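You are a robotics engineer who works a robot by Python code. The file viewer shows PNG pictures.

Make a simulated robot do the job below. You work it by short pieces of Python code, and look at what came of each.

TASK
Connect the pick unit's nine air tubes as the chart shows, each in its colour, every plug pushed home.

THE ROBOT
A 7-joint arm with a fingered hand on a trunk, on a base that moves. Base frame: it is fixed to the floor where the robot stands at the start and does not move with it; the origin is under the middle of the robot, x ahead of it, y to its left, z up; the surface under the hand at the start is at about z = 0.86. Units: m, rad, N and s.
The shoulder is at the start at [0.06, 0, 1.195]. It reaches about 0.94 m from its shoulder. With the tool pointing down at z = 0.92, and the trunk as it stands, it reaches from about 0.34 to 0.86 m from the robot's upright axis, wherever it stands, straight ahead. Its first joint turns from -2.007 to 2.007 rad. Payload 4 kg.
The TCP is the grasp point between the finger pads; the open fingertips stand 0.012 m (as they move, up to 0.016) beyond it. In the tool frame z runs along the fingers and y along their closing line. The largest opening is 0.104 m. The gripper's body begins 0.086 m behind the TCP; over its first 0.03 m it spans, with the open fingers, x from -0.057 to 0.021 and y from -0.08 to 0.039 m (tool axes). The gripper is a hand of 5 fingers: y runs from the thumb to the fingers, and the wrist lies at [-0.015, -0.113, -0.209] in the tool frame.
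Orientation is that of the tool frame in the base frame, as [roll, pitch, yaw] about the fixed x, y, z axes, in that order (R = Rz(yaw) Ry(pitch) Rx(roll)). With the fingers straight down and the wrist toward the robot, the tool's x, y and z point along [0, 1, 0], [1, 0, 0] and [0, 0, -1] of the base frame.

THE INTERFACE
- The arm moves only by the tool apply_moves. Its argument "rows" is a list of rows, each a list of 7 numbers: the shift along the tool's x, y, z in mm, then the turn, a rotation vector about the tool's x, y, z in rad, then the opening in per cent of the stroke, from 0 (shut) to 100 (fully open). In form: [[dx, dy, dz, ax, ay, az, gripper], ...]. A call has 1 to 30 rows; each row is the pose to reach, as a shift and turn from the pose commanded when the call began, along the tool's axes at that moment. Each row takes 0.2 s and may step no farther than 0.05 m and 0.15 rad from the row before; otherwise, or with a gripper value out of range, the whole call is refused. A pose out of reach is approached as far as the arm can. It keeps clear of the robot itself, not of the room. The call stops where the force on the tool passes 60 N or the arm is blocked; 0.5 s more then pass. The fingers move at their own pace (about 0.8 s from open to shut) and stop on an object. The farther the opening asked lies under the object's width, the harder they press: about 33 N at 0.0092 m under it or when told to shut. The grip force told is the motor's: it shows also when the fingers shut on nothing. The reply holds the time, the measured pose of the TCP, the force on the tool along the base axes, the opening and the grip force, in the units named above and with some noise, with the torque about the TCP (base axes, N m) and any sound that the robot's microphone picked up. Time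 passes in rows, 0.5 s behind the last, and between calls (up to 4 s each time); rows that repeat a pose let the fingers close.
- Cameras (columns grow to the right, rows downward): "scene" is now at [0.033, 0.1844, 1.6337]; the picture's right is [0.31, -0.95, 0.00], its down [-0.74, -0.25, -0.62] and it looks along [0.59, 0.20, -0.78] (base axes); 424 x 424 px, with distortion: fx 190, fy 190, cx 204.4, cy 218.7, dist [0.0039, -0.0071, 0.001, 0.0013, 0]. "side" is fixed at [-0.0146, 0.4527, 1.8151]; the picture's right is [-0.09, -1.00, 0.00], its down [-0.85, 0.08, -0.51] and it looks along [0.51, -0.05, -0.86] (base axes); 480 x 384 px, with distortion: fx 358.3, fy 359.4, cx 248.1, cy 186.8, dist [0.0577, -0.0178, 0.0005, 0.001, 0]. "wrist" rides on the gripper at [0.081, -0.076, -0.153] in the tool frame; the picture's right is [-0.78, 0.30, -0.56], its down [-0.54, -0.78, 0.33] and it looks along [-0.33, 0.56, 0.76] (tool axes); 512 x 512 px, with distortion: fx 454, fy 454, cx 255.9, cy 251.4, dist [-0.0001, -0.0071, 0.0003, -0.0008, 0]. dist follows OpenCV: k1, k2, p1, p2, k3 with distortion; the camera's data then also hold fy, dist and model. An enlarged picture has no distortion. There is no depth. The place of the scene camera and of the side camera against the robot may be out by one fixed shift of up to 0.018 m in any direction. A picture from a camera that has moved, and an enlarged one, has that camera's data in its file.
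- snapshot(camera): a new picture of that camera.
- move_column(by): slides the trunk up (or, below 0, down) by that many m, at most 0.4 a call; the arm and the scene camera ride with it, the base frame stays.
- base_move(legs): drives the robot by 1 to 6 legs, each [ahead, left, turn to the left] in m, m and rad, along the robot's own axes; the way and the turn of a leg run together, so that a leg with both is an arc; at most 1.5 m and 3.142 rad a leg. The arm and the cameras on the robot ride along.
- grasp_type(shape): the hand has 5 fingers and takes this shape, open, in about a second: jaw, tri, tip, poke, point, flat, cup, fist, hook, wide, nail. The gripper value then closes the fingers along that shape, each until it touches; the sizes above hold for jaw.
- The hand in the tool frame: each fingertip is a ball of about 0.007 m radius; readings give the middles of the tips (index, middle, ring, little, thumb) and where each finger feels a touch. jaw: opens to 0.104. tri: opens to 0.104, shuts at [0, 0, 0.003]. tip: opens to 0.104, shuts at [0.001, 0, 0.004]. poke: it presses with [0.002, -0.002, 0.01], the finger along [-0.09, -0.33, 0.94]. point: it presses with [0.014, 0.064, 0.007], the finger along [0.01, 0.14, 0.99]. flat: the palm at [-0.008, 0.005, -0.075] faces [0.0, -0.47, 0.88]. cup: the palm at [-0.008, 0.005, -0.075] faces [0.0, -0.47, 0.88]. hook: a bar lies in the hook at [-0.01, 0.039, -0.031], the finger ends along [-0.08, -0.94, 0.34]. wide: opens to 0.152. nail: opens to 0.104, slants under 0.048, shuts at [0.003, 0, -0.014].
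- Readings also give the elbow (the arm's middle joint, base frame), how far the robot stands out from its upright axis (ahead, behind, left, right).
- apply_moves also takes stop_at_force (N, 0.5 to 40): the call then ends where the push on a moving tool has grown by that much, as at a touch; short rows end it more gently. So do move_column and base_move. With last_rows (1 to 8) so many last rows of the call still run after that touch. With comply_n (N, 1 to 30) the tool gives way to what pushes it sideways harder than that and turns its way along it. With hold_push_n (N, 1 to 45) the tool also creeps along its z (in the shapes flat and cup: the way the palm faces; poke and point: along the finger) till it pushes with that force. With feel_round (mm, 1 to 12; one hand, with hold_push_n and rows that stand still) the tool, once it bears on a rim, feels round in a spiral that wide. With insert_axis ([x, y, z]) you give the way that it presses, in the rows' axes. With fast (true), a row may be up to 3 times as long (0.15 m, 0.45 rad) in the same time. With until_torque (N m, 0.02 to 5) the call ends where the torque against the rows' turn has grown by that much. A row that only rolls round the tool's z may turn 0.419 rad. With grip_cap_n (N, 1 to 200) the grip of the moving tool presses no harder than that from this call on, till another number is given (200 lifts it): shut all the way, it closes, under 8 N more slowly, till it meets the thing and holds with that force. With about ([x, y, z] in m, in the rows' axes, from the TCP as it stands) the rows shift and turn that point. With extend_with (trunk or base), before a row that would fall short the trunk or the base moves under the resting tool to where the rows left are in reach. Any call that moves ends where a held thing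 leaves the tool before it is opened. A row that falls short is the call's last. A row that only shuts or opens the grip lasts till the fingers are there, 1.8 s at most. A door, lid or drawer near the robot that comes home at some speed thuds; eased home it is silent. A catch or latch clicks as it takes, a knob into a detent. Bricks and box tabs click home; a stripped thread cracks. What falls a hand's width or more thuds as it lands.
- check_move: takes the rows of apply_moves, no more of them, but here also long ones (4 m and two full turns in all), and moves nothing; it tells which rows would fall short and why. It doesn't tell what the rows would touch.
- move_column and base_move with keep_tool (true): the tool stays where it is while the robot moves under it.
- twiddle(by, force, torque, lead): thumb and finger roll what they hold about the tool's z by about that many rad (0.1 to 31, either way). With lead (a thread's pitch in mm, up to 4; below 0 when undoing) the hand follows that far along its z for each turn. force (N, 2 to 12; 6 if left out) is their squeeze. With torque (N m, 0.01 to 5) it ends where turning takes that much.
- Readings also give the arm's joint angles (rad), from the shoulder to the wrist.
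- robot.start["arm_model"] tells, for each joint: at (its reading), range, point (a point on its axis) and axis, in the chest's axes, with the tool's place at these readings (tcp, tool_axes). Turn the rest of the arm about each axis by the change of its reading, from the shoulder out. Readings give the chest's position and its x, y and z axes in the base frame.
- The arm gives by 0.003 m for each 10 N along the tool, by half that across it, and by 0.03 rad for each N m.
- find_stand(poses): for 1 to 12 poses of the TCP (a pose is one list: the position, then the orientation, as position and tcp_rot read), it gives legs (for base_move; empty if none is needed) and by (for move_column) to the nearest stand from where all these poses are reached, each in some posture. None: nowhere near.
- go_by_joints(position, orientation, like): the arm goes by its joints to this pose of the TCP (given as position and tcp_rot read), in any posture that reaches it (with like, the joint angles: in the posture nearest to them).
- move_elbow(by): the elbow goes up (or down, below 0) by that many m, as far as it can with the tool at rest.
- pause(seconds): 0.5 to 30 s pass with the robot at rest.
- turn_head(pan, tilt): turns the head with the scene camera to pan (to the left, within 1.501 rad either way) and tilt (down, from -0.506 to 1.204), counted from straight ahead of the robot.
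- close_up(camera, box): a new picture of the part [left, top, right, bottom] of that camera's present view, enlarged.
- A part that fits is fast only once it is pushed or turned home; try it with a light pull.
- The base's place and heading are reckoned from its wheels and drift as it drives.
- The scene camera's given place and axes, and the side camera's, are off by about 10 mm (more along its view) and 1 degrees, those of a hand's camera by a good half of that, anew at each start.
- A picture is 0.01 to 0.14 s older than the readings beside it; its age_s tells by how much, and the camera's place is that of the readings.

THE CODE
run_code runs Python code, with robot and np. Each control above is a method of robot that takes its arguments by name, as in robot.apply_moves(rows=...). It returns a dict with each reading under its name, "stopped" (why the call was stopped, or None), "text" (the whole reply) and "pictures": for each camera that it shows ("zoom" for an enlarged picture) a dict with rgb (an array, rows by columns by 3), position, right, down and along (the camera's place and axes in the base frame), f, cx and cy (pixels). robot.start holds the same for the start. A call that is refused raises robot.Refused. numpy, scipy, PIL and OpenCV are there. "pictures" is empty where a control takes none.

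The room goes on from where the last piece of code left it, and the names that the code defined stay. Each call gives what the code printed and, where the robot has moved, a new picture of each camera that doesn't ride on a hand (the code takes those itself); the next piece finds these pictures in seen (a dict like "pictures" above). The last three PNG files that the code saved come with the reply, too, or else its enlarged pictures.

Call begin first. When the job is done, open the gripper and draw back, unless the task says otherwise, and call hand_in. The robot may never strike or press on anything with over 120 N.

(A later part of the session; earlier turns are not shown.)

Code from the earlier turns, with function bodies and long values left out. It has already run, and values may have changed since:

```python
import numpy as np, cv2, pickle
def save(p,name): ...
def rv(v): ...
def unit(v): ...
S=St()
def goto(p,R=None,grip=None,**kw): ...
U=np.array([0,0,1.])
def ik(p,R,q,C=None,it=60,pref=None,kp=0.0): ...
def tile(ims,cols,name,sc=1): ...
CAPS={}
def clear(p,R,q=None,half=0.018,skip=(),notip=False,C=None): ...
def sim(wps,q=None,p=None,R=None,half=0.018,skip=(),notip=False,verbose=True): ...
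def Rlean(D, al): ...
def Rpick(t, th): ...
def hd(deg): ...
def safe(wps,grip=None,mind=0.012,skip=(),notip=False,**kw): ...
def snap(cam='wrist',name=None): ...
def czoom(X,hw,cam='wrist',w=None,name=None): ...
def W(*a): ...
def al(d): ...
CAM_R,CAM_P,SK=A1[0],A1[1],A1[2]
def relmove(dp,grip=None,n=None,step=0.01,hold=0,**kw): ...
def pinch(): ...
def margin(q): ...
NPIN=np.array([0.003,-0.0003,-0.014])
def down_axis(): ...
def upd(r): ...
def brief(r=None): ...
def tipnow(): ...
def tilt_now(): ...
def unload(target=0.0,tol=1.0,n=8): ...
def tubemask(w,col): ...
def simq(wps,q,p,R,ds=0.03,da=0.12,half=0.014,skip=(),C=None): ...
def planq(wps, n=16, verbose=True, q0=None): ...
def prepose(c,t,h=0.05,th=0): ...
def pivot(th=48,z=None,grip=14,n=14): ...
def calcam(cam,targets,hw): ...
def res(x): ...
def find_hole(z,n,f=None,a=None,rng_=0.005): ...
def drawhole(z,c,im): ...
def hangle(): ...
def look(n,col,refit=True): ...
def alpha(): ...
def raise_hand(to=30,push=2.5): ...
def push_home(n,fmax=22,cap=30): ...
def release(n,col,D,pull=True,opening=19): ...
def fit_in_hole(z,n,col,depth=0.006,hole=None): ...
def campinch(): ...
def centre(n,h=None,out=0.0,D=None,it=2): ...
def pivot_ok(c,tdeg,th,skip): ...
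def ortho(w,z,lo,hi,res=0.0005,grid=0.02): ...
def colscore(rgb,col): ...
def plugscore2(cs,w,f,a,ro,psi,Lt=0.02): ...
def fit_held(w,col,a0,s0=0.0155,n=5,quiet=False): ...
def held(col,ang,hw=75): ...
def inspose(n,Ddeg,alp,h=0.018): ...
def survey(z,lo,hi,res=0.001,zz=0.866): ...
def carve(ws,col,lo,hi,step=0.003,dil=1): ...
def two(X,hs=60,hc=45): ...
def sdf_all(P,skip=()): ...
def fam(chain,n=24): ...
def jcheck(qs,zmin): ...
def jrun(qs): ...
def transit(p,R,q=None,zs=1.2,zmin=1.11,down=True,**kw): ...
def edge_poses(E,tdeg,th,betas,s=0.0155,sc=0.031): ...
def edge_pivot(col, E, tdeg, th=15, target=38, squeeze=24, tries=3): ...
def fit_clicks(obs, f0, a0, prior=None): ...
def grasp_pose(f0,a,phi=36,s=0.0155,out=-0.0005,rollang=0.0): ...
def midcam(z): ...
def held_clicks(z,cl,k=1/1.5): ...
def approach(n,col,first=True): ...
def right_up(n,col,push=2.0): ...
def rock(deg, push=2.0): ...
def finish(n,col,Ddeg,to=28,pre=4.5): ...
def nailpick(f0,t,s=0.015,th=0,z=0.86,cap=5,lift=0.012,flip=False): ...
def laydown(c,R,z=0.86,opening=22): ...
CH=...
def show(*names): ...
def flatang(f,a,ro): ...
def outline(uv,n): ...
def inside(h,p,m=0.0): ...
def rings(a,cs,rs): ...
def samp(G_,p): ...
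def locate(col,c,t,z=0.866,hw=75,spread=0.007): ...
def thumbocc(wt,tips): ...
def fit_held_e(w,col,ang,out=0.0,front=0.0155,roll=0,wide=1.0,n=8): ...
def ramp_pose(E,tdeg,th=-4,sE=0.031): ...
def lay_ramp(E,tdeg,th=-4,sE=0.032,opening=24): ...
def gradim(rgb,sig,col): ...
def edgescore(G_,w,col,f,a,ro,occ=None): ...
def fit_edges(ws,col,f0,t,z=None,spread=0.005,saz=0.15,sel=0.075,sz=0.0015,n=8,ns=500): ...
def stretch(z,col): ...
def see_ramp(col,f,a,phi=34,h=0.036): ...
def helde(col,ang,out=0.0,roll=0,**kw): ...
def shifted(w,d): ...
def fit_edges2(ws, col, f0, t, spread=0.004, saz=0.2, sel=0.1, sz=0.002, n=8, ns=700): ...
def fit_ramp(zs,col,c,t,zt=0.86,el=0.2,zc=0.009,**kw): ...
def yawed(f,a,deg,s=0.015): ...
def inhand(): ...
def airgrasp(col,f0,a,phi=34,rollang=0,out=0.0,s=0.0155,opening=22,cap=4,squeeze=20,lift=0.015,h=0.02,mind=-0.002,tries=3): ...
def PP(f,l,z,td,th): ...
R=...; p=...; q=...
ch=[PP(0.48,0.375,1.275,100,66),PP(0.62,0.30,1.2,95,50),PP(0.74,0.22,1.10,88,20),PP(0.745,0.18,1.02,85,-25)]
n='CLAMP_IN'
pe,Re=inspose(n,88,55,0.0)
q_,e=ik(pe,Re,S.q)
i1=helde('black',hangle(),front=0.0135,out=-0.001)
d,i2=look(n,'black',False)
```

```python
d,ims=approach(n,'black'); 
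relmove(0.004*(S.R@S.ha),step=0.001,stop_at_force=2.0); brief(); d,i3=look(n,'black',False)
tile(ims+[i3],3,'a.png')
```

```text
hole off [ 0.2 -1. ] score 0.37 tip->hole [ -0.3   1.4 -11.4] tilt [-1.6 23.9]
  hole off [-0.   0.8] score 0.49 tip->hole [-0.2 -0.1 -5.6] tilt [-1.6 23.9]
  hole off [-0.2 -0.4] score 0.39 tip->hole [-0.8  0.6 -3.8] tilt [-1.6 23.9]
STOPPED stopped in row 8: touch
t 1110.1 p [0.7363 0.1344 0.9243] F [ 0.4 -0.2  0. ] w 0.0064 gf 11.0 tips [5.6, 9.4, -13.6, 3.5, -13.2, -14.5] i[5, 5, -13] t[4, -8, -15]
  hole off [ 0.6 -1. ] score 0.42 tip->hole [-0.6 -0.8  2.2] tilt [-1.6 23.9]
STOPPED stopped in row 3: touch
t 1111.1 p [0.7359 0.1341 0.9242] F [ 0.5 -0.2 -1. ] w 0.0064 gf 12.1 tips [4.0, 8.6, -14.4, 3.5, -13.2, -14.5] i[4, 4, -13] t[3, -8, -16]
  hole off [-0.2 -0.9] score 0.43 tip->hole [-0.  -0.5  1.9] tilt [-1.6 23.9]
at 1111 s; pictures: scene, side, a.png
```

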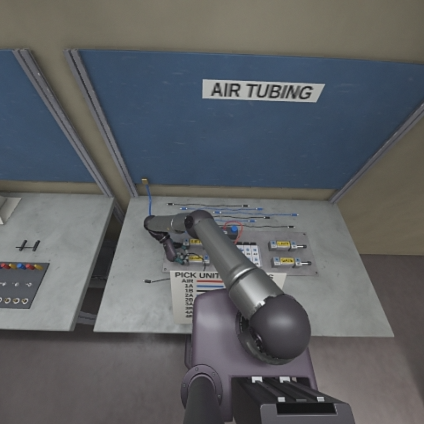

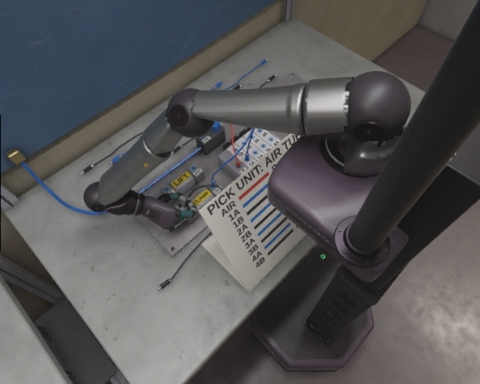

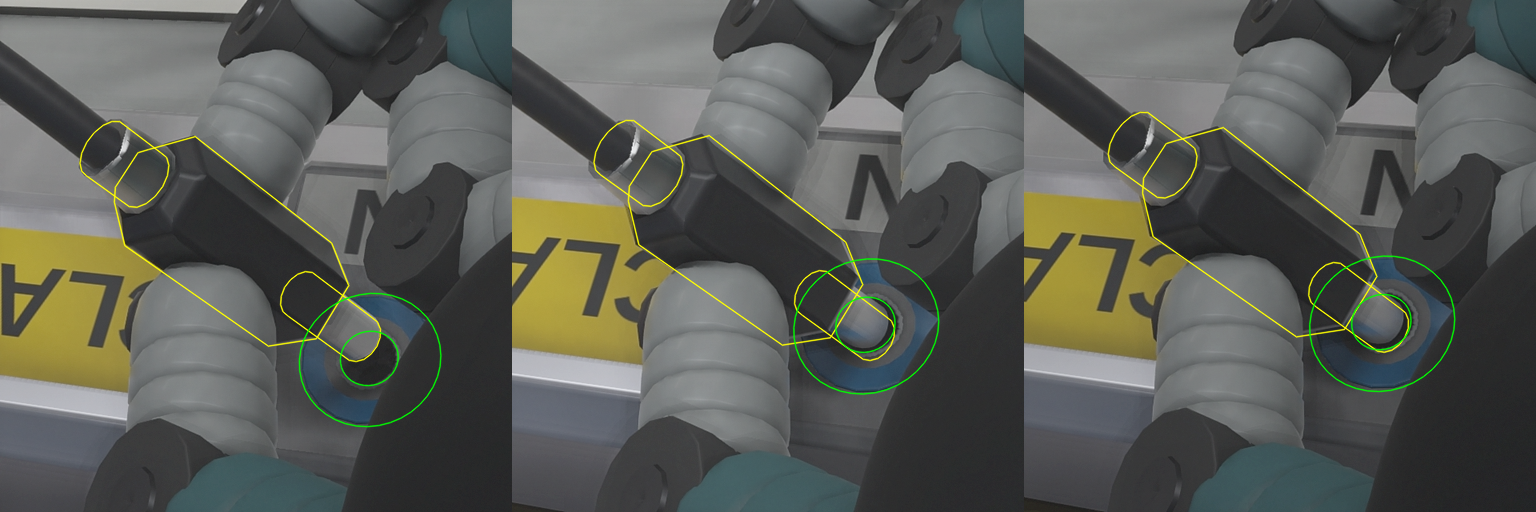

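```python
relmove(0*U,n=1,hold=2,grip_cap_n=6,hold_push_n=2,insert_axis=down_axis())
D=hd(88); ims=[]
for k in range(2):
    relmove(0.0045*D,step=0.001,hold=1,hold_push_n=2,insert_axis=down_axis()); brief()
    ims.append(helde('black',hangle()+9,front=0.0135,out=-0.001)); d,im=look(n,'black',False)
    if d[2]<0.0005 or np.linalg.norm(d[:2])>0.003: break
tile(ims+[im],3,'a.png')
```

```text
t 1113.7 p [0.7354 0.1388 0.9255] F [ 0.3 -2.7  2.9] w 0.0067 gf 6.8 tips [4.0, 8.6, -14.4, 3.2, -13.1, -15.0] i[4, 4, -14] t[2, -8, -15]
held: angle 18.4 yaw 3.2 out 0.8 y 1.1 front 14.0 roll -4 score 0.80 tip [-21.4   0.5  -5.3]
  hole off [0.2 0.6] score 0.68 tip->hole [1.2 1.1 3.7] tilt [-2.9 16.8]
t 1115.2 p [0.735  0.1429 0.9245] F [-0.3 -1.9  0.9] w 0.0066 gf 6.0 tips [4.0, 8.6, -14.4, 3.2, -13.1, -15.0] i[2, 4, -12] t[3, -8, -15]
held: angle 30.1 yaw 2.3 out -0.2 y 0.8 front 13.6 roll -2 score 0.68 tip [-19.2  -0.2  -1.7]
  hole off [-0.   0.8] score 0.56 tip->hole [0.6 0.9 3.1] tilt [-2.3  5. ]
at 1116 s; pictures: scene, side, a.png
```

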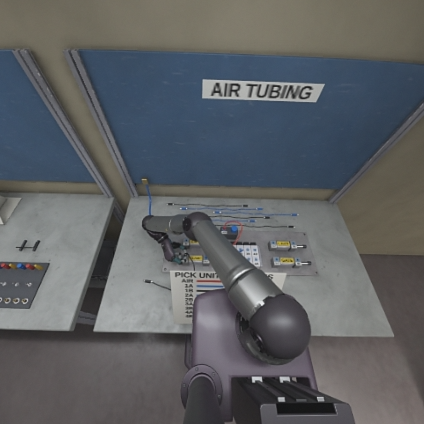

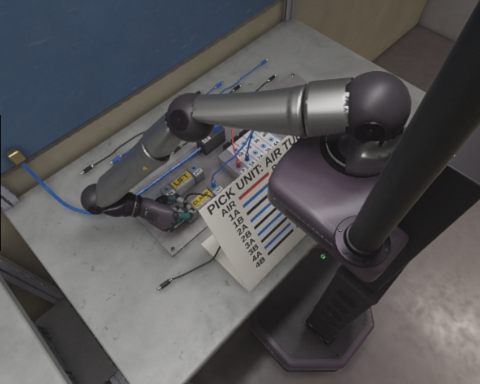

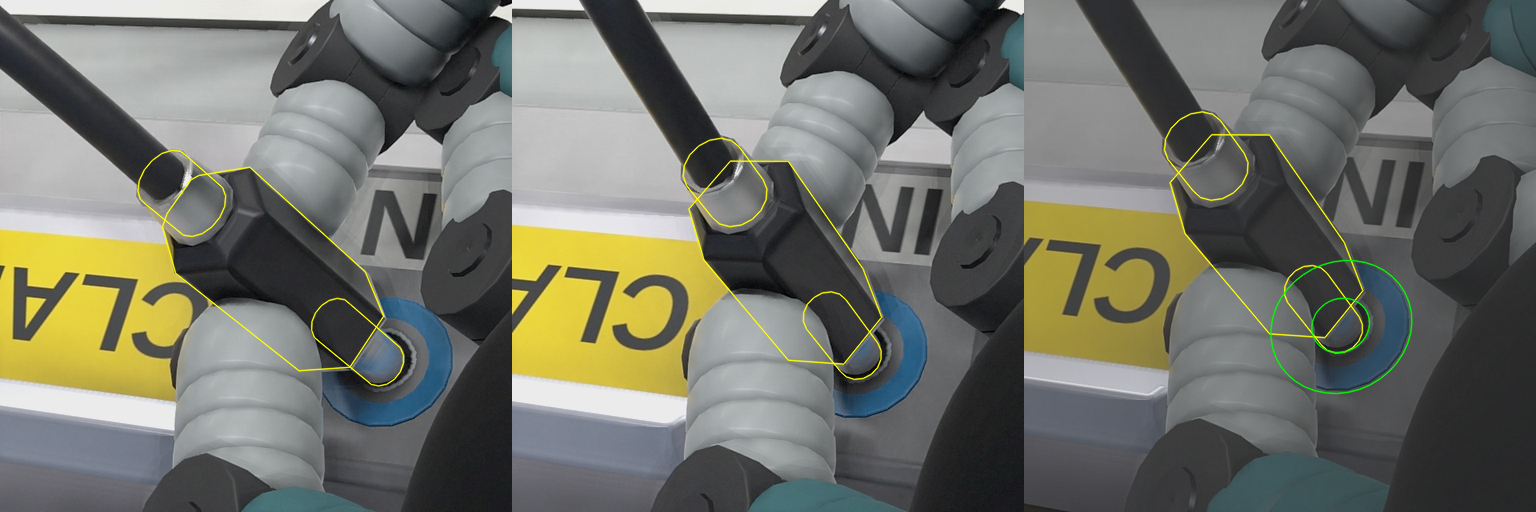

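```python
src='''
def push_home(n,fmax=19,cap=25):
    relmove(0*U,n=1,hold=2,grip_cap_n=cap); got=False; log=[]; after=0
    for k in range(16):
        lat=S.f*[1,1,0]; lat=lat*0.00015*(np.linalg.norm(lat)>1.5)
        r=relmove(-0.0016*U+lat,n=2,hold=2); log.append((round(float((pinch()[2]-SK[n][2])*1000),1),round(float(S.f[2]),1)))
        after+=got; got=got or 'snap' in r['text']
        if S.f[2]>fmax or (got and after>=1 and S.f[2]>11) or pinch()[2]-SK[n][2]<0.0095: break
    print('push',log,'snap' if got else 'NO SNAP'); return got
def raise_hand(to=28,push=2.5):
    o,fr,nrm=inhand(); piv=S.hf-fr*S.ha; dg=alpha()-to
    if dg<2: return
    k=int(np.ceil(dg/2.5)); rows=[[0,0,0,0,float(-al(dg)*i/k),0,0] for i in range(1,k+1)]
    r=upd(robot.apply_moves(rows=rows,about=[float(x) for x in piv],hold_push_n=push,insert_axis=down_axis()))
    if r['stopped']: print('STOPPED',r['stopped'])
    a=S.R.T@-U; S.ha=a; S.hf=piv+fr*a
'''
open('lib38.py','w').write(src); exec(src)
d,i0=right_up(n,'black')
raise_hand(32); brief()
i1=helde('black',hangle(),front=0.0135); d,i2=look(n,'black',False)
tile([i0,i1,i2],3,'a.png')
```

```text
t 1117.5 p [0.7355 0.146  0.9258] F [-0.8 -2.2  2. ] w 0.0066 gf 6.2 tips [3.5, 8.6, -12.7, 2.9, -12.7, -14.6] i[1, 3, -11] t[3, -7, -15]
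STOPPED stopped in row 5: touch
t 1119.1 p [0.7348 0.1481 0.9233] F [-0.2 -0.6  0.3] w 0.0066 gf 6.8 tips [2.6, 10.0, -12.3, 2.9, -12.7, -14.6] i[2, 5, -11] t[3, -6, -15]
  hole off [ 0.7 -0.3] score 0.30 tip->hole [ 0.2 -0.5  5.6] tilt [-0. -0.]
t 1121.7 p [0.7341 0.1524 0.9196] F [-2.4 -1.7  3.7] w 0.0064 gf 5.8 tips [4.4, 9.7, -13.8, 3.0, -14.1, -14.6] i[1, 4, -10] t[3, -8, -14]
held: angle 62.5 yaw -1.8 out -1.2 y 0.6 front 13.1 roll -9 score 0.54 tip [-9.6 -2.2  7.4]
  hole off [ 0.7 -0.3] score 0.10 tip->hole [-0.1  0.1  5. ] tilt [ 1.5 -4.4]
at 1122 s; pictures: scene, side, a.png
```

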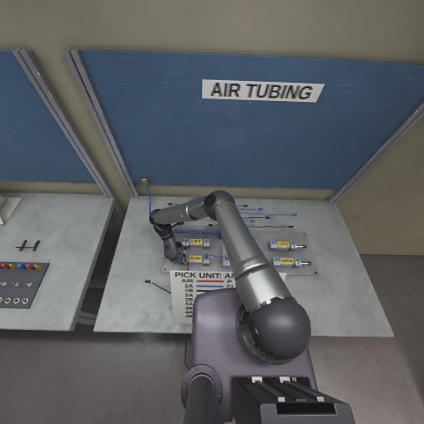

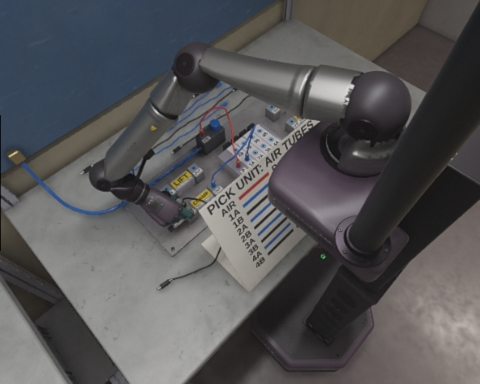

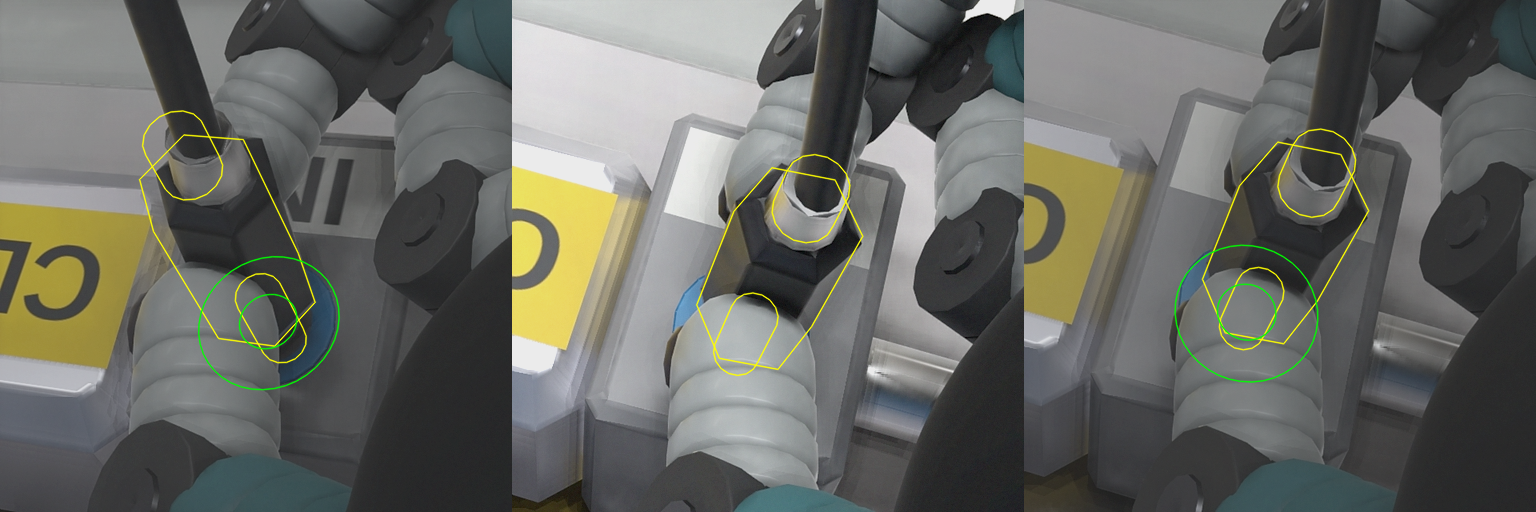

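```python
tl=np.array(tilt_now()); relmove(W(*(np.radians(tl)*0.024*0.8),0),step=0.001,hold=1); brief()
ok=push_home(n); brief(); z=czoom(SK[n]+0.015*U,60); save(stretch(z,'black'),'a.png')
```

```text
t 1122.4 p [0.7355 0.1504 0.9192] F [-2.4 -0.   2. ] w 0.0064 gf 6.2 tips [4.4, 9.7, -13.8, 3.0, -14.1, -14.6] i[0, 5, -10] t[3, -8, -15]
>> heard: snap
push [(18.0, 3.4), (18.2, 5.5), (17.8, 7.2), (15.8, 8.5), (16.1, 10.8), (13.0, 10.2), (11.5, 9.4), (11.6, 10.2), (11.4, 14.1)] snap
t 1131.6 p [0.7349 0.1521 0.9106] F [-0.3 -1.8 14.1] w 0.0069 gf 25.1 tips [4.1, 8.3, -14.7, 4.0, -13.4, -14.6] i[0, 4, -8] t[2, -8, -10]
at 1132 s; pictures: scene, side, a.png
```

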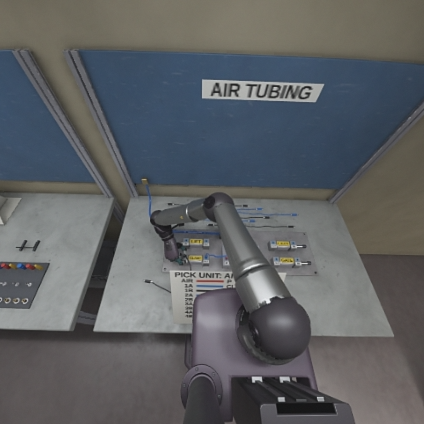

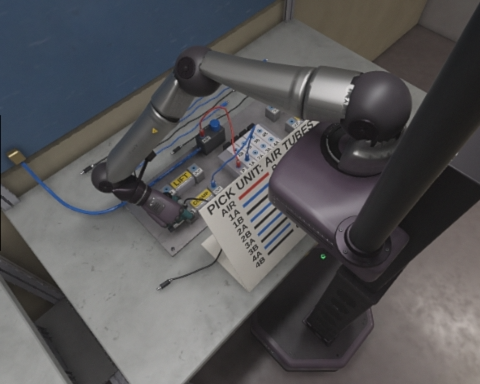

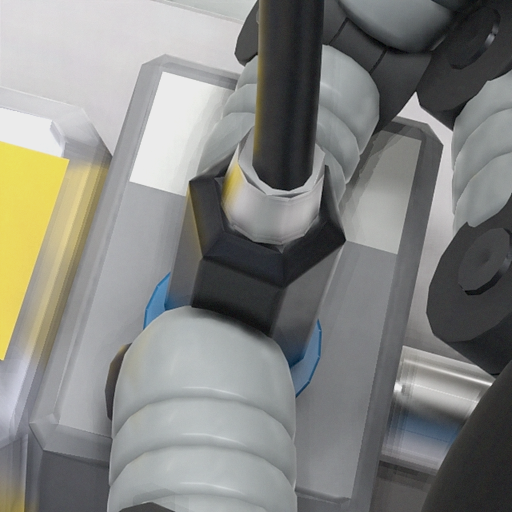

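```python
release(n,'black',hd(88)); brief()
R=Rpick(hd(100),0); safe([(W(0.72,0.27,1.04),R)],mind=0.0,grip=26)
z=czoom(SK[n]+0.015*U,60)
s=czoom(W(0.63,0.3,0.866),80,'side'); o=ortho(s,0.866,(0.53,0.2),(0.73,0.42),res=0.00043,grid=0.02)
tile([stretch(z,'black'),snap('wrist'),o],3,'a.png')
```

```text
pull -2.7 N, rose 0.3 mm
t 1142.0 p [0.7345 0.1851 0.981 ] F [0.3 0.4 1. ] w 0.0197 gf 0.1 tips [2.7, 16.8, -13.8, 1.5, -18.3, -14.4]
at 1144 s; pictures: scene, side, a.png
```

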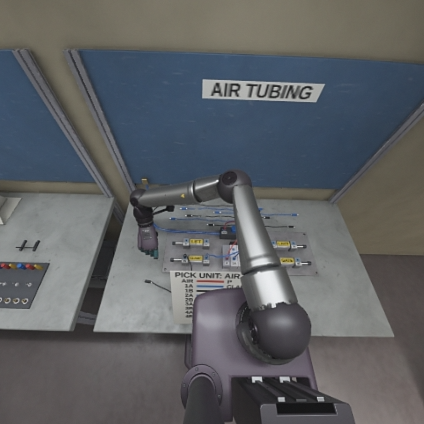

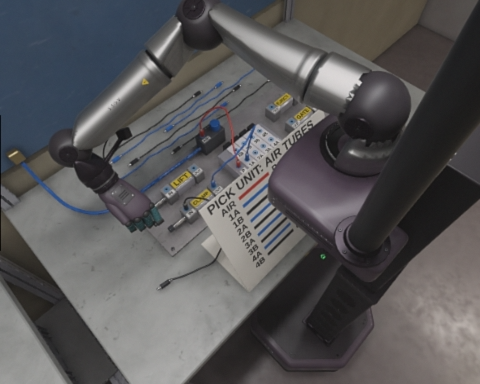

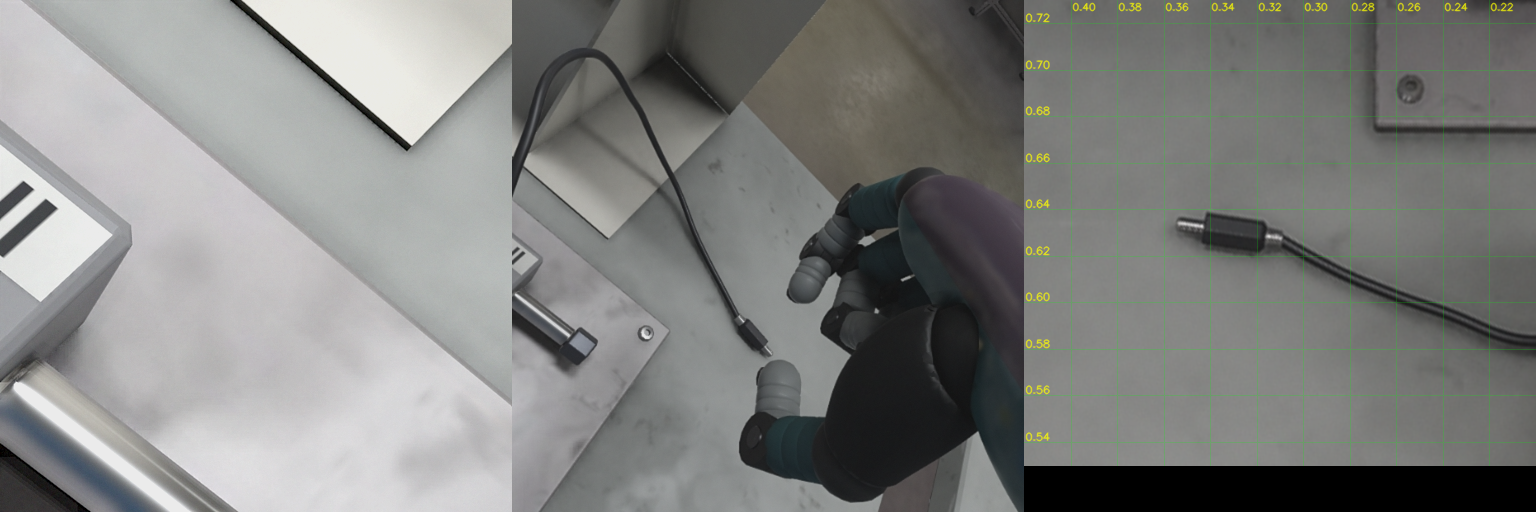

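```python
c=W(0.631,0.329,0.866); t=hd(81)
S.hf,S.ha=S.hf0.copy(),S.ha0.copy()
ar=unit(hd(90)-0.2*U); Er=W(0.686,0.2668,0.872)
pg,Rg,_=grasp_pose(Er+0.031*ar,ar,phi=35)
p1,R1=inspose('1B',-45,46)
CARRY=[PP(0.72,0.27,1.0,80,10),CH[5],CH[6],(W(0.79,-0.16,1.05),R1),(p1+0.035*hd(-80)+0.01*U,R1),(p1,R1)]
ch=[prepose(c,t),PP(0.631,0.329,0.868,81,0),PP(0.686,0.282,0.875,90,0),(pg,Rg)]+CARRY
qk=planq(ch); print(np.round(S.q,2)); print(clear(pg,Rg,None,0.018)[:4]); print(clear(*inspose('1B',-45,46,-0.004),None,0.011)[:5])
```

```text
plan q [-0.48  1.67  0.8   1.11 -0.46  0.95 -2.  ] -> [ 0.88  1.53  0.53  1.5   0.28  0.82 -1.43] margin 0.44 clear 0.077 s6 0.82
[-0.2   1.49  1.1   1.26  2.4  -1.44  1.04]
[(-0.0002, 'plate', 'thumb'), (-0.0, 'table', 'tip'), (0.0037, 'plugCLAMP_IN', 'cam'), (0.0047, 'rodC', 'thumb')]
[(0.0046, 'airblk', 'knuckle'), (0.0076, 'manif', 'knuckle'), (0.0077, 'knob', 'palm'), (0.012, 'solen', 'knuckle'), (0.0155, 'plug1A', 'thumb')]
at 1144 s; pictures: none, as the robot has not moved
```

```python
for D in (-45,-55,-65,-75):
    p1,R1=inspose('1B',D,46,-0.004); print(D,[c_ for c_ in clear(p1,R1,None,0.011) if c_[1]!='red'][:5])
    R2=Rlean(hd(D),al(30)); p2=SK['1B']+0.013*U-R2@NPIN; print('   ',[c_ for c_ in clear(p2,R2,None,0.018) if c_[1]!='red'][:4])
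ar=unit(hd(115)-0.2*U); Er=W(0.683,0.2668,0.872)
pg,Rg,_=grasp_pose(Er+0.031*ar,ar,phi=35); print(clear(pg,Rg,None,0.018)[:5])
p1,R1=inspose('1B',-60,46)
CARRY=[PP(0.72,0.27,1.0,90,10),CH[5],CH[6],(W(0.79,-0.16,1.05),R1),(p1+0.035*hd(-90)+0.01*U,R1),(p1,R1)]
ch=[prepose(c,t),PP(0.631,0.329,0.868,81,0),PP(0.677,0.28,0.875,115,0),(pg,Rg)]+CARRY
qk=planq(ch)
```

```text
-45 [(0.0046, 'airblk', 'knuckle'), (0.0076, 'manif', 'knuckle'), (0.0077, 'knob', 'palm'), (0.012, 'solen', 'knuckle'), (0.0155, 'plug1A', 'thumb')]
    [(0.0049, 'manif', 'tip'), (0.0102, 'airblk', 'knuckle'), (0.0105, 'knob', 'palm'), (0.015, 'solen', 'tip')]
-55 [(0.0048, 'manif', 'knuckle'), (0.0105, 'plug1A', 'thumb'), (0.0119, 'airblk', 'knuckle'), (0.012, 'solen', 'knuckle'), (0.0183, 'blue1', 'thumb')]
    [(0.0049, 'manif', 'tip'), (0.0125, 'plug1A', 'thumb'), (0.0146, 'blue1', 'cam'), (0.0147, 'solen', 'tip')]
-65 [(0.003, 'manif', 'knuckle'), (0.006, 'plug1A', 'thumb'), (0.012, 'solen', 'knuckle'), (0.0141, 'blue1', 'thumb'), (0.023, 'airblk', 'knuckle')]
    [(0.0037, 'blue1', 'cam'), (0.0049, 'manif', 'tip'), (0.0058, 'plug1A', 'thumb'), (0.0145, 'solen', 'tip')]
-75 [(0.0026, 'plug1A', 'thumb'), (0.003, 'manif', 'knuckle'), (0.011, 'blue1', 'thumb'), (0.012, 'solen', 'knuckle'), (0.0283, 'plugP', 'thumb')]
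    [(-0.005, 'blue1', 'cam'), (-0.0005, 'plug1A', 'thumb'), (0.0049, 'manif', 'tip'), (0.0145, 'solen', 'tip')]
[(-0.0, 'table', 'tip'), (0.0072, 'plate', 'tip'), (0.0192, 'rodC', 'thumb'), (0.0349, 'LIFT_IN', 'cam'), (0.0397, 'chart', 'idx')]
plan q [-0.93  1.48 -0.02  1.12 -2.45 -1.01  0.56] -> [ 0.25  1.43 -0.28  1.64 -1.61 -1.27  1.13] margin 0.13 clear 0.086 s6 0.98
at 1144 s; pictures: none, as the robot has not moved
```

```python
CAPS['black1']=[(W(0.737,0.156,0.95),W(0.72,0.15,1.03),0.003),(W(0.72,0.15,1.03),W(0.62,0.14,1.0),0.003)]
p1,R1=inspose('1B',-52,46)
CARRY=[PP(0.72,0.27,1.0,90,10),CH[5],CH[6],(W(0.79,-0.16,1.05),R1),(p1+0.035*hd(-90)+0.01*U,R1),(p1,R1)]
ch=[prepose(c,t),PP(0.631,0.329,0.868,81,0),PP(0.677,0.28,0.875,115,0),(pg,Rg)]+CARRY
qk=planq(ch,n=40)
p,R=prepose(c,t); transit(p,R,qk,zs=1.17,zmin=1.1,mind=0.004); print(np.round(S.q,2))
f0,t,sc,im=locate('black',c,t); tile([im,snap('wrist')],2,'a.png')
```

```text
plan q [-1.17  1.54 -0.44  1.12 -1.96 -1.22  0.4 ] -> [-0.01  1.55 -0.58  1.56 -1.45 -1.56  1.15] margin 0.26 clear 0.077 s6 1.18
[-1.18  1.54 -0.44  1.13 -1.95 -1.21  0.38]
lying [0.6338 0.3422 0.866 ] az 78.2 score 0.57
at 1158 s; pictures: scene, side, a.png
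```

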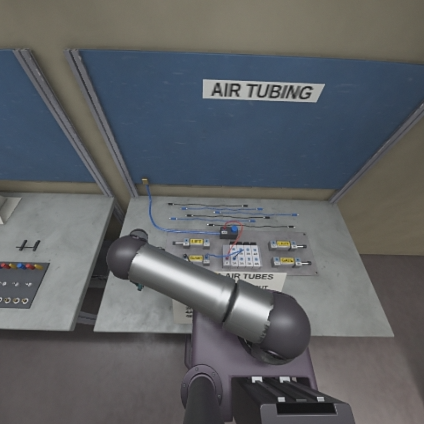

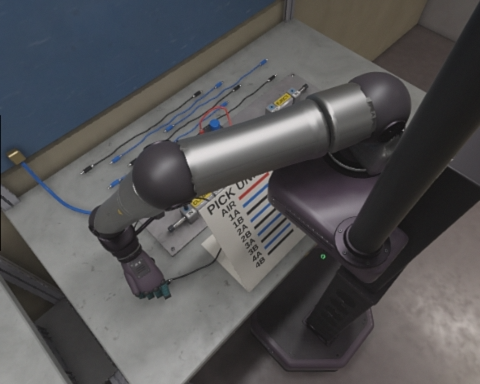

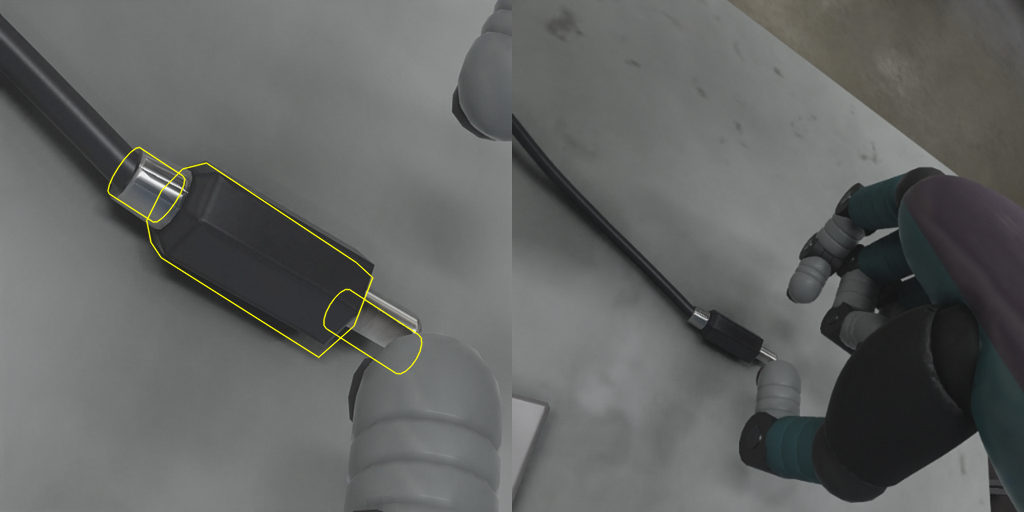

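```python
t=hd(81); nailpick(f0+0.0005*hd(170),t,s=0.0145)
R=Rpick(hd(115),al(-4)); safe([(S.p+0.02*U,S.R),PP(0.672,0.285,0.91,115,-4)],mind=0.002,ds=0.02,stop_at_force=3)
i0=helde('black',0,out=0.004,roll=30,wide=1.4)
f,a=lay_ramp(W(0.683,0.2668,0.872),115,th=float(np.clip(hangle()-6,-8,4)),sE=0.030)
f1,a1,fl,ims=see_ramp('black',f,a)
tile([i0]+ims,3,'a.png')
```

```text
STOPPED stopped in row 9: touch
t 1166.1 p [0.6301 0.33   0.8539] F [ 0.3 -0.2  2.6] w 0.0089 gf 5.4 tips [2.9, 10.5, -13.7, 2.4, -13.6, -15.0] i[4, 9, -12] t[4, -8, -13]
t 1167.1 p [0.6302 0.3319 0.8632] F [-0.5 -0.6 -0.8] w 0.0069 gf 5.1 tips [4.3, 8.7, -13.0, 2.6, -12.6, -14.9] i[1, 4, -9] t[3, -8, -10]
held: angle -3.5 yaw 2.7 out 5.5 y 0.1 front 16.0 roll -27 score 0.77 tip [-25.2  -0.6 -10.4]
STOPPED stopped in row 6: touch
t 1177.0 p [0.6749 0.2798 0.8649] F [-0.5  0.7  0.3] w 0.0066 gf 4.5 tips [4.5, 8.7, -14.0, 1.5, -14.3, -15.0] i[0, 4, -9] t[3, -8, -12]
ferrule at [0.6837 0.2669 0.8751]
ramp f [0.6687 0.2943 0.8655] az 124.3 el -13.6 mid z 0.8691 flat 28 score 0.82 shift [ 0.1 -0.3]
at 1182 s; pictures: scene, side, a.png
```

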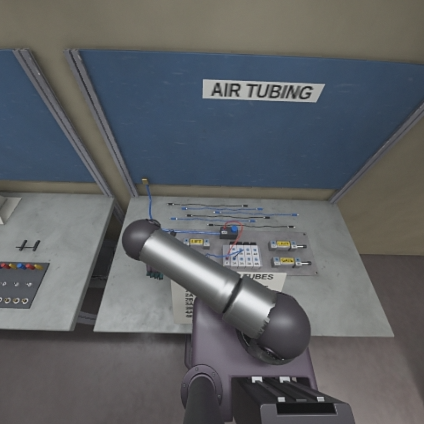

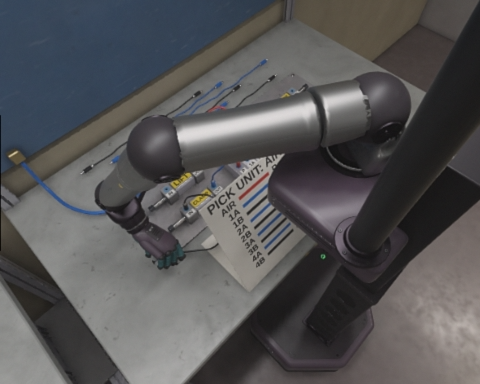

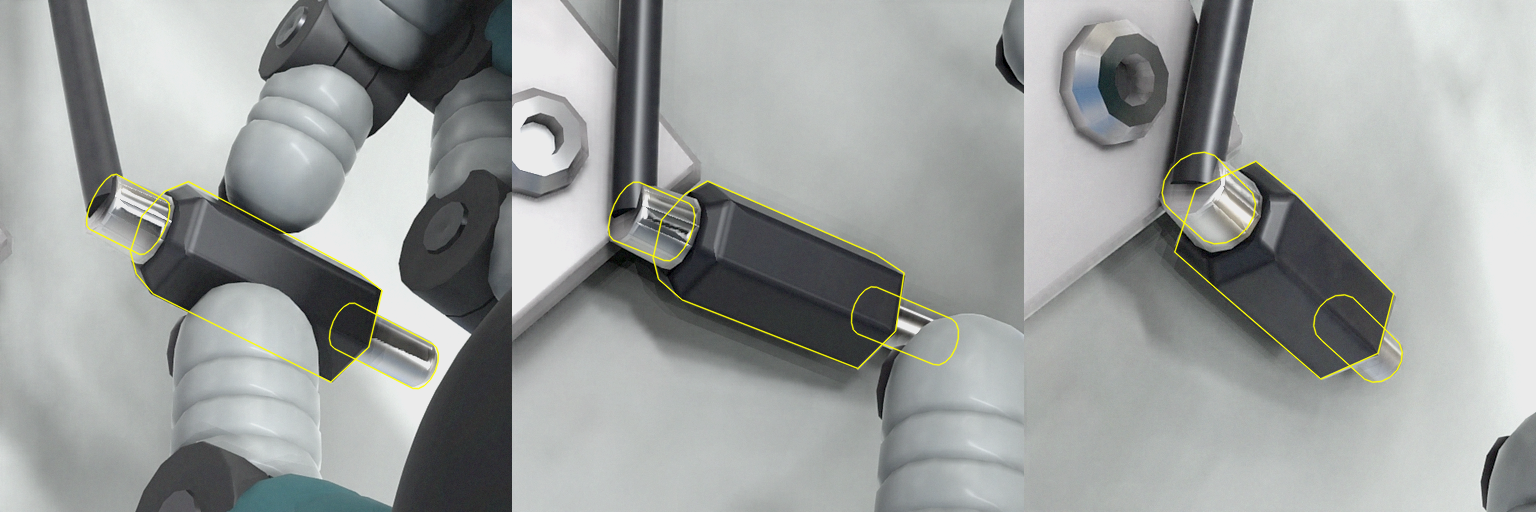

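```python
pg,Rg,nr=grasp_pose(f1,a1,phi=35,rollang=6); print(clear(pg,Rg,None,0.018)[:4])
ok,ims=airgrasp('black',f1,a1,phi=35,rollang=6,out=-0.0003,s=0.0155,mind=-0.004); print(ok); tile(ims,2,'a.png')
```

```text
[(-0.0016, 'table', 'tip'), (0.0064, 'plate', 'tip'), (0.0275, 'rodC', 'thumb'), (0.0397, 'rodL', 'cam')]
left over 1.0 mm
t 1189.7 p [0.6715 0.2871 0.8562] F [ 0.2  0.1 -0.2] w 0.0096 gf 3.9 tips [4.2, 11.0, -14.5, 3.3, -12.7, -16.0] i[4, 6, -14] t[3, -7, -16]
held: angle 34.3 yaw 1.4 out -1.4 y 0.0 front 13.2 roll 12 score 0.45 tip [-18.6  -1.4  -1.3]
t 1194.1 p [0.6721 0.2842 0.8594] F [0.1 0.2 0. ] w 0.0091 gf 3.7 tips [2.9, 10.5, -12.8, 2.1, -13.3, -14.9] i[4, 7, -12] t[3, -8, -15]
held: angle 33.3 yaw 0.4 out 0.5 y 1.2 front 18.3 roll 16 score 0.46 tip [-22.   -0.5   2.8]
t 1198.4 p [0.6718 0.2874 0.858 ] F [-0.  -0.   0.2] w 0.0096 gf 3.9 tips [3.8, 11.1, -14.9, 1.3, -13.1, -15.6] i[4, 6, -12] t[2, -8, -15]
held: angle 31.4 yaw -1.1 out -0.7 y 0.2 front 12.6 roll 15 score 0.42 tip [-18.3  -2.3  -2.1]
t 1201.3 p [0.6694 0.2876 0.8726] F [ 0.3  0.1 -0.5] w 0.0071 gf 19.7 tips [3.2, 10.2, -13.8, 2.0, -12.0, -15.7] i[3, 6, -12] t[1, -6, -14]
held: angle 25.6 yaw 3.4 out -0.7 y 1.6 front 16.1 roll 3 score 0.67 tip [-22.6   1.2  -2.8]
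True
at 1201 s; pictures: scene, side, a.png
```

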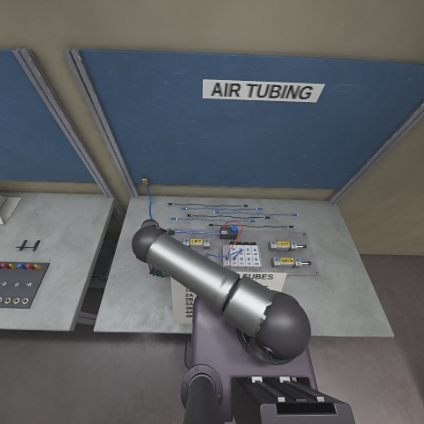

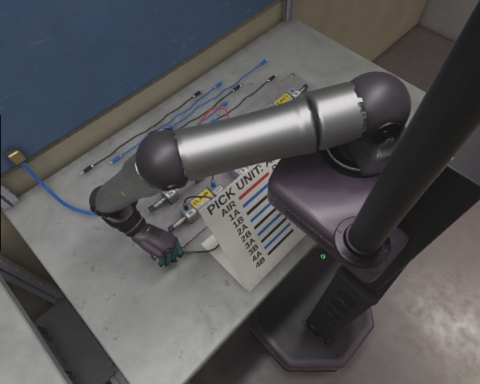

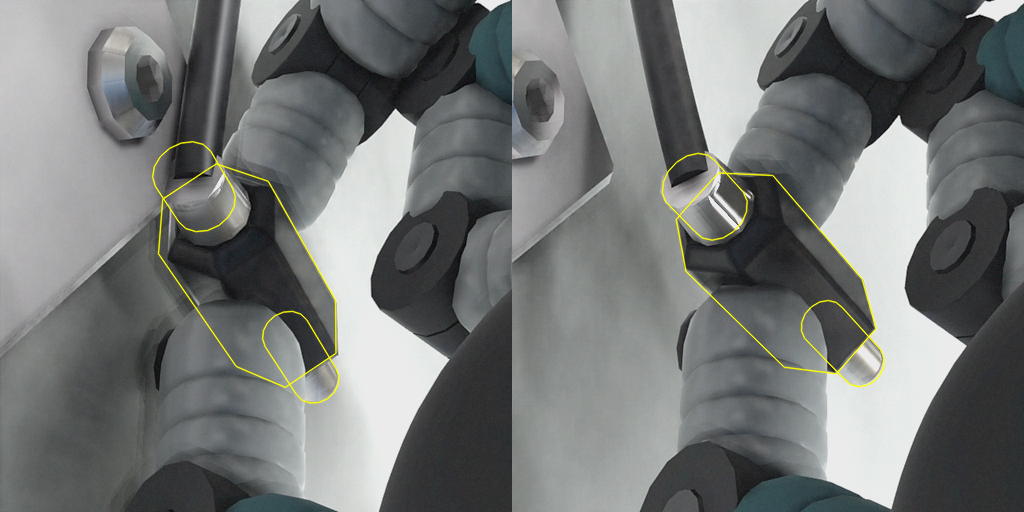

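```python
S.hf0,S.ha0=S.hf.copy(),S.ha.copy()
p1,R1=inspose('1B',-52,47)
CARRY=[PP(0.72,0.28,1.0,95,10),CH[5],CH[6],(W(0.79,-0.16,1.06),R1)]
sim(CARRY,half=0.011)
safe(CARRY[:2],mind=0.0,ds=0.03,stop_at_force=3); brief()
ims=two(W(0.75,0.08,1.0),90,55)
r=safe(CARRY[2:],mind=0.0,ds=0.03,stop_at_force=3); brief()
i1=helde('black',26); tile([i1,snap('wrist')]+ims+two(W(0.76,0.0,1.0),90,55),2,'a.png',sc=0.8)
```

```text
sim err 0.0000 margin 0.23 q [ 0.09  1.38 -0.78  1.55 -1.63 -1.78  1.26] [(0.0262, 'carriage', 'upper'), (0.027, 'plate', 'tip'), (0.032, 'table', 'tip'), (0.0401, 'rodC', 'tip')]
t 1216.2 p [0.7998 0.1398 1.1483] F [-0.9  0.2  0.4] w 0.0063 gf 19.8 tips [2.9, 9.9, -13.6, 0.6, -11.7, -15.6] i[3, 6, -13] t[1, -6, -15]
t 1230.6 p [ 0.7905 -0.1605  1.0623] F [-0.2 -0.6 -0.2] w 0.0063 gf 19.8 tips [2.9, 9.9, -13.6, 0.6, -11.7, -15.6] i[4, 6, -13] t[1, -6, -15]
held: angle 23.8 yaw 5.2 out -1.4 y 1.3 front 15.2 roll -11 score 0.62 tip [-22.3   1.7  -4.6]
at 1231 s; pictures: scene, side, a.png
```

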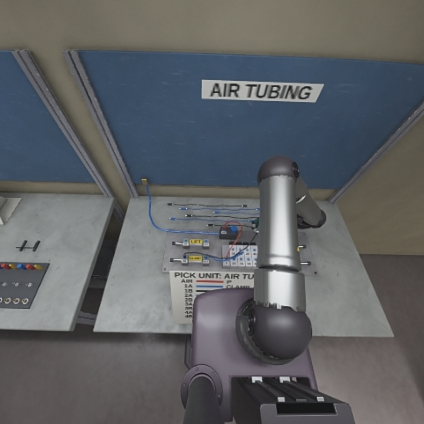

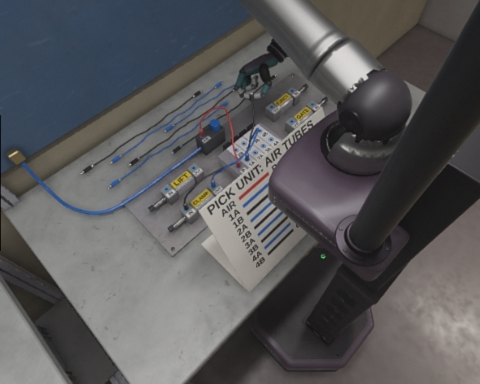

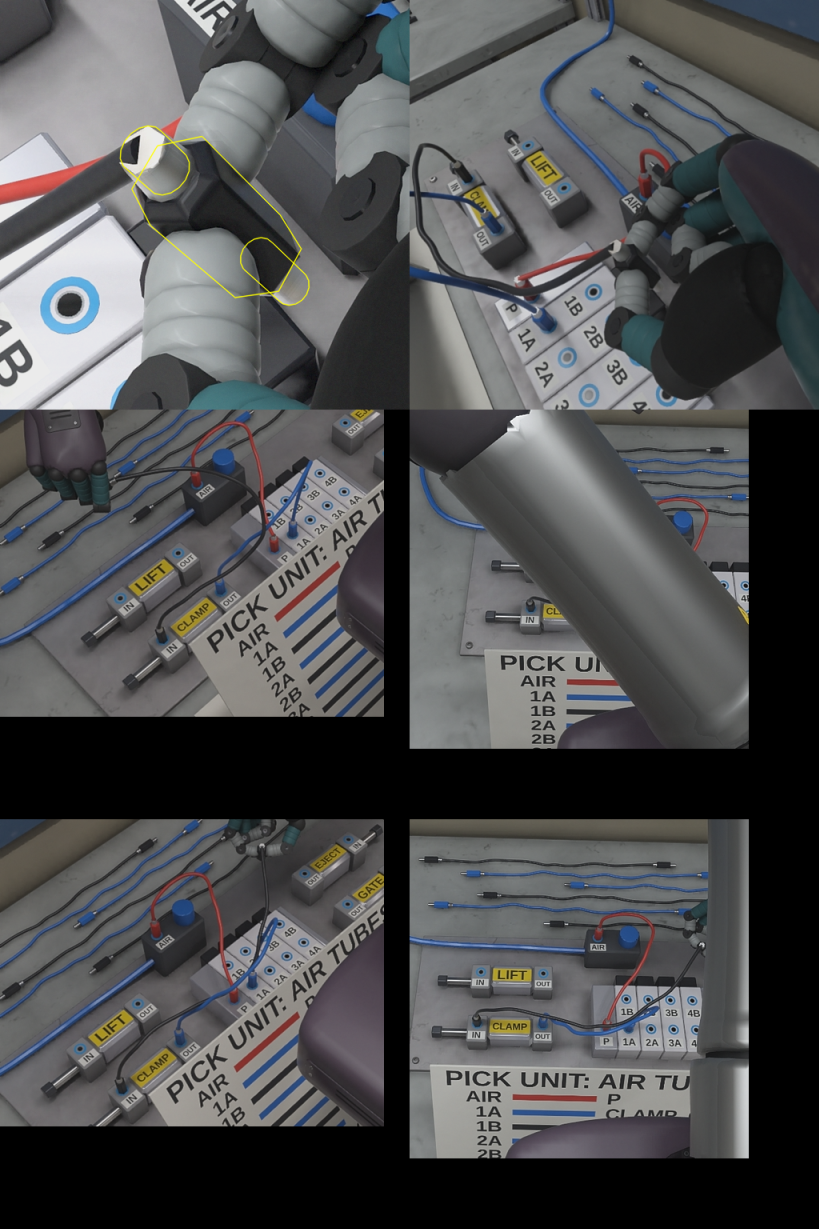

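```python
n='1B'; p1,R1=inspose(n,-52,47,0.014)
wps=[(p1+0.045*hd(-90)+0.012*U,R1),(p1,R1)]
sim(wps,half=0.011)
safe(wps,mind=-0.002,skip=('red','blue1'),ds=0.01,stop_at_force=3); brief()
i1=helde('black',24); S.hoff=np.zeros(3); d,i2=look(n,'black',False); tile([i1,i2,snap('wrist')],3,'a.png')
```

```text
sim err 0.0000 margin 0.29 q [ 0.02  1.56 -0.54  1.56 -1.48 -1.53  1.14] [(0.0103, 'plug1A', 'thumb'), (0.0123, 'blue1', 'thumb'), (0.0178, 'manif', 'knuckle'), (0.0213, 'airblk', 'knuckle')]
t 1237.7 p [ 0.7703 -0.0697  0.9424] F [ 0.1 -1.1  0.1] w 0.0063 gf 20.2 tips [2.9, 9.9, -13.6, 0.6, -11.7, -15.6] i[3, 6, -13] t[1, -6, -15]
held: angle 23.6 yaw 5.7 out -1.8 y 0.7 front 14.4 roll -8 score 0.70 tip [-21.8   1.4  -5.4]
  hole off [0.2 0.6] score 0.66 tip->hole [  0.7   1.2 -15.8] tilt [ 16.8 -12.1]
at 1238 s; pictures: scene, side, a.png
```

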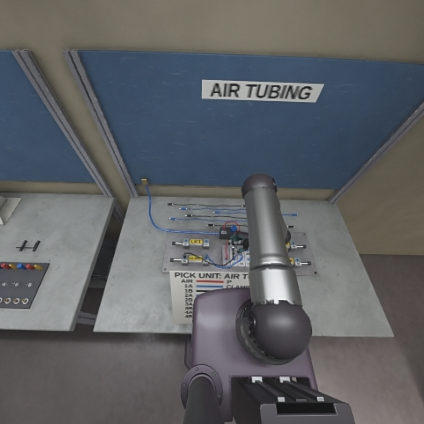

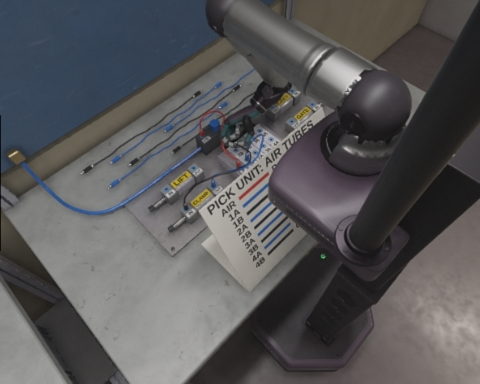

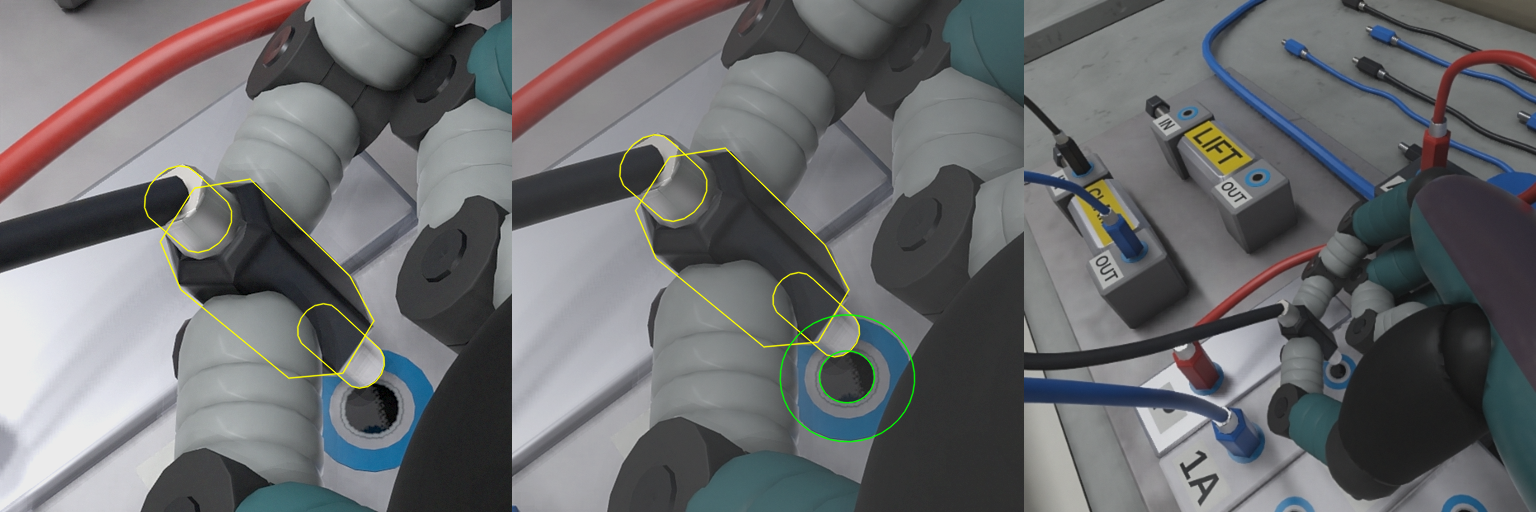

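```python
src='''
def refit(col):
    o,fr,_=inhand(); return helde(col,hangle(),out=float(np.clip(o,-0.002,0.002)),front=float(np.clip(fr,0.012,0.017)))
def square(Ddeg):
    # turn the hand about the horizontal lean direction, round the plug's tip, till the plug has no sideways tilt
    D=hd(Ddeg); a=S.R@S.ha; side=np.cross(U,D); ang=np.arctan2(a@side,-a[2])
    if abs(ang)<al(1.5): return
    Q=min((rv(D*ang*s) for s in (1,-1)),key=lambda Q:abs((Q@a)@side)); tp=S.hf+0.012*S.ha; R=Q@S.R
    goto(S.p+S.R@tp-R@tp,R,da=0.04)
def enter(n,col,Ddeg):
    square(Ddeg); i0=refit(col); d,ims=approach(n,col)
    relmove(0.003*(S.R@S.ha),step=0.001,stop_at_force=2.0); d,im=look(n,col,False)
    ok=d[2]>0.0006 and np.linalg.norm(d[:2])<0.002
    print('entered' if ok else 'NOT ENTERED'); return ok,[ims[0],im]
def upright(n,col,stepdeg=10):
    relmove(0*U,n=1,hold=2,grip_cap_n=6,hold_push_n=2,insert_axis=down_axis()); ims=[]
    for k in range(4):
        tl=np.radians(tilt_now()); m=np.linalg.norm(tl)
        if m<al(3.5): break
        f=min(1,al(stepdeg)/m); o,fr,_=inhand(); a0=S.R@S.ha
        relmove(W(*(tl*f*(fr+0.0095)),0),step=0.001,hold=1,hold_push_n=2,insert_axis=down_axis())
        piv=S.hf-fr*S.ha; S.ha=S.R.T@unit(a0*(1-f)-U*f); S.hf=piv+fr*S.ha
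        ims=[refit(col)]; d,im=look(n,col,False)
        if d[2]<0.0003 or np.linalg.norm(d[:2])>0.0035 or S.w<0.003: print('LOST THE HOLE?'); return False,ims+[im]
    relmove(-0.006*U,step=0.001,stop_at_force=3.5); brief(); d,im=look(n,col,False)
    return d[2]>0.003,ims+[im]
'''
open('lib39.py','w').write(src); exec(src)
ok,ims=enter(n,'black',-52)
if ok:
    ok,im2=upright(n,'black'); ims+=im2
print(ok); tile(ims,2,'a.png')
```

```text
held: angle 23.5 yaw 5.3 out -1.4 y 1.0 front 15.0 roll -1 score 0.72 tip [-22.2   1.5  -4.8]
  hole off [0.3 0.9] score 0.71 tip->hole [  0.3   1.2 -15.1] tilt [ 11.9 -16.2]
  hole off [ 0.8 -0.2] score 0.74 tip->hole [ 0.7 -0.1 -6.1] tilt [ 11.8 -16.2]
  hole off [ 0.3 -0.6] score 0.69 tip->hole [-0.6 -1.5 -2.8] tilt [ 11.8 -16.2]
STOPPED stopped in row 4: touch
t 1242.7 p [ 0.7697 -0.0691  0.9273] F [-0.2  0.4  1.7] w 0.0064 gf 20.3 tips [4.1, 9.1, -12.6, 0.6, -11.7, -15.6] i[3, 6, -13] t[1, -6, -15]
  hole off [-0.   0.3] score 0.71 tip->hole [ 0.7  0.4 -1.4] tilt [ 11.8 -16.1]
STOPPED stopped in row 4: touch
  hole off [0.1 0.1] score 0.71 tip->hole [ 1.   0.3 -1.4] tilt [ 11.9 -16.2]
NOT ENTERED
False
at 1244 s; pictures: scene, side, a.png
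```

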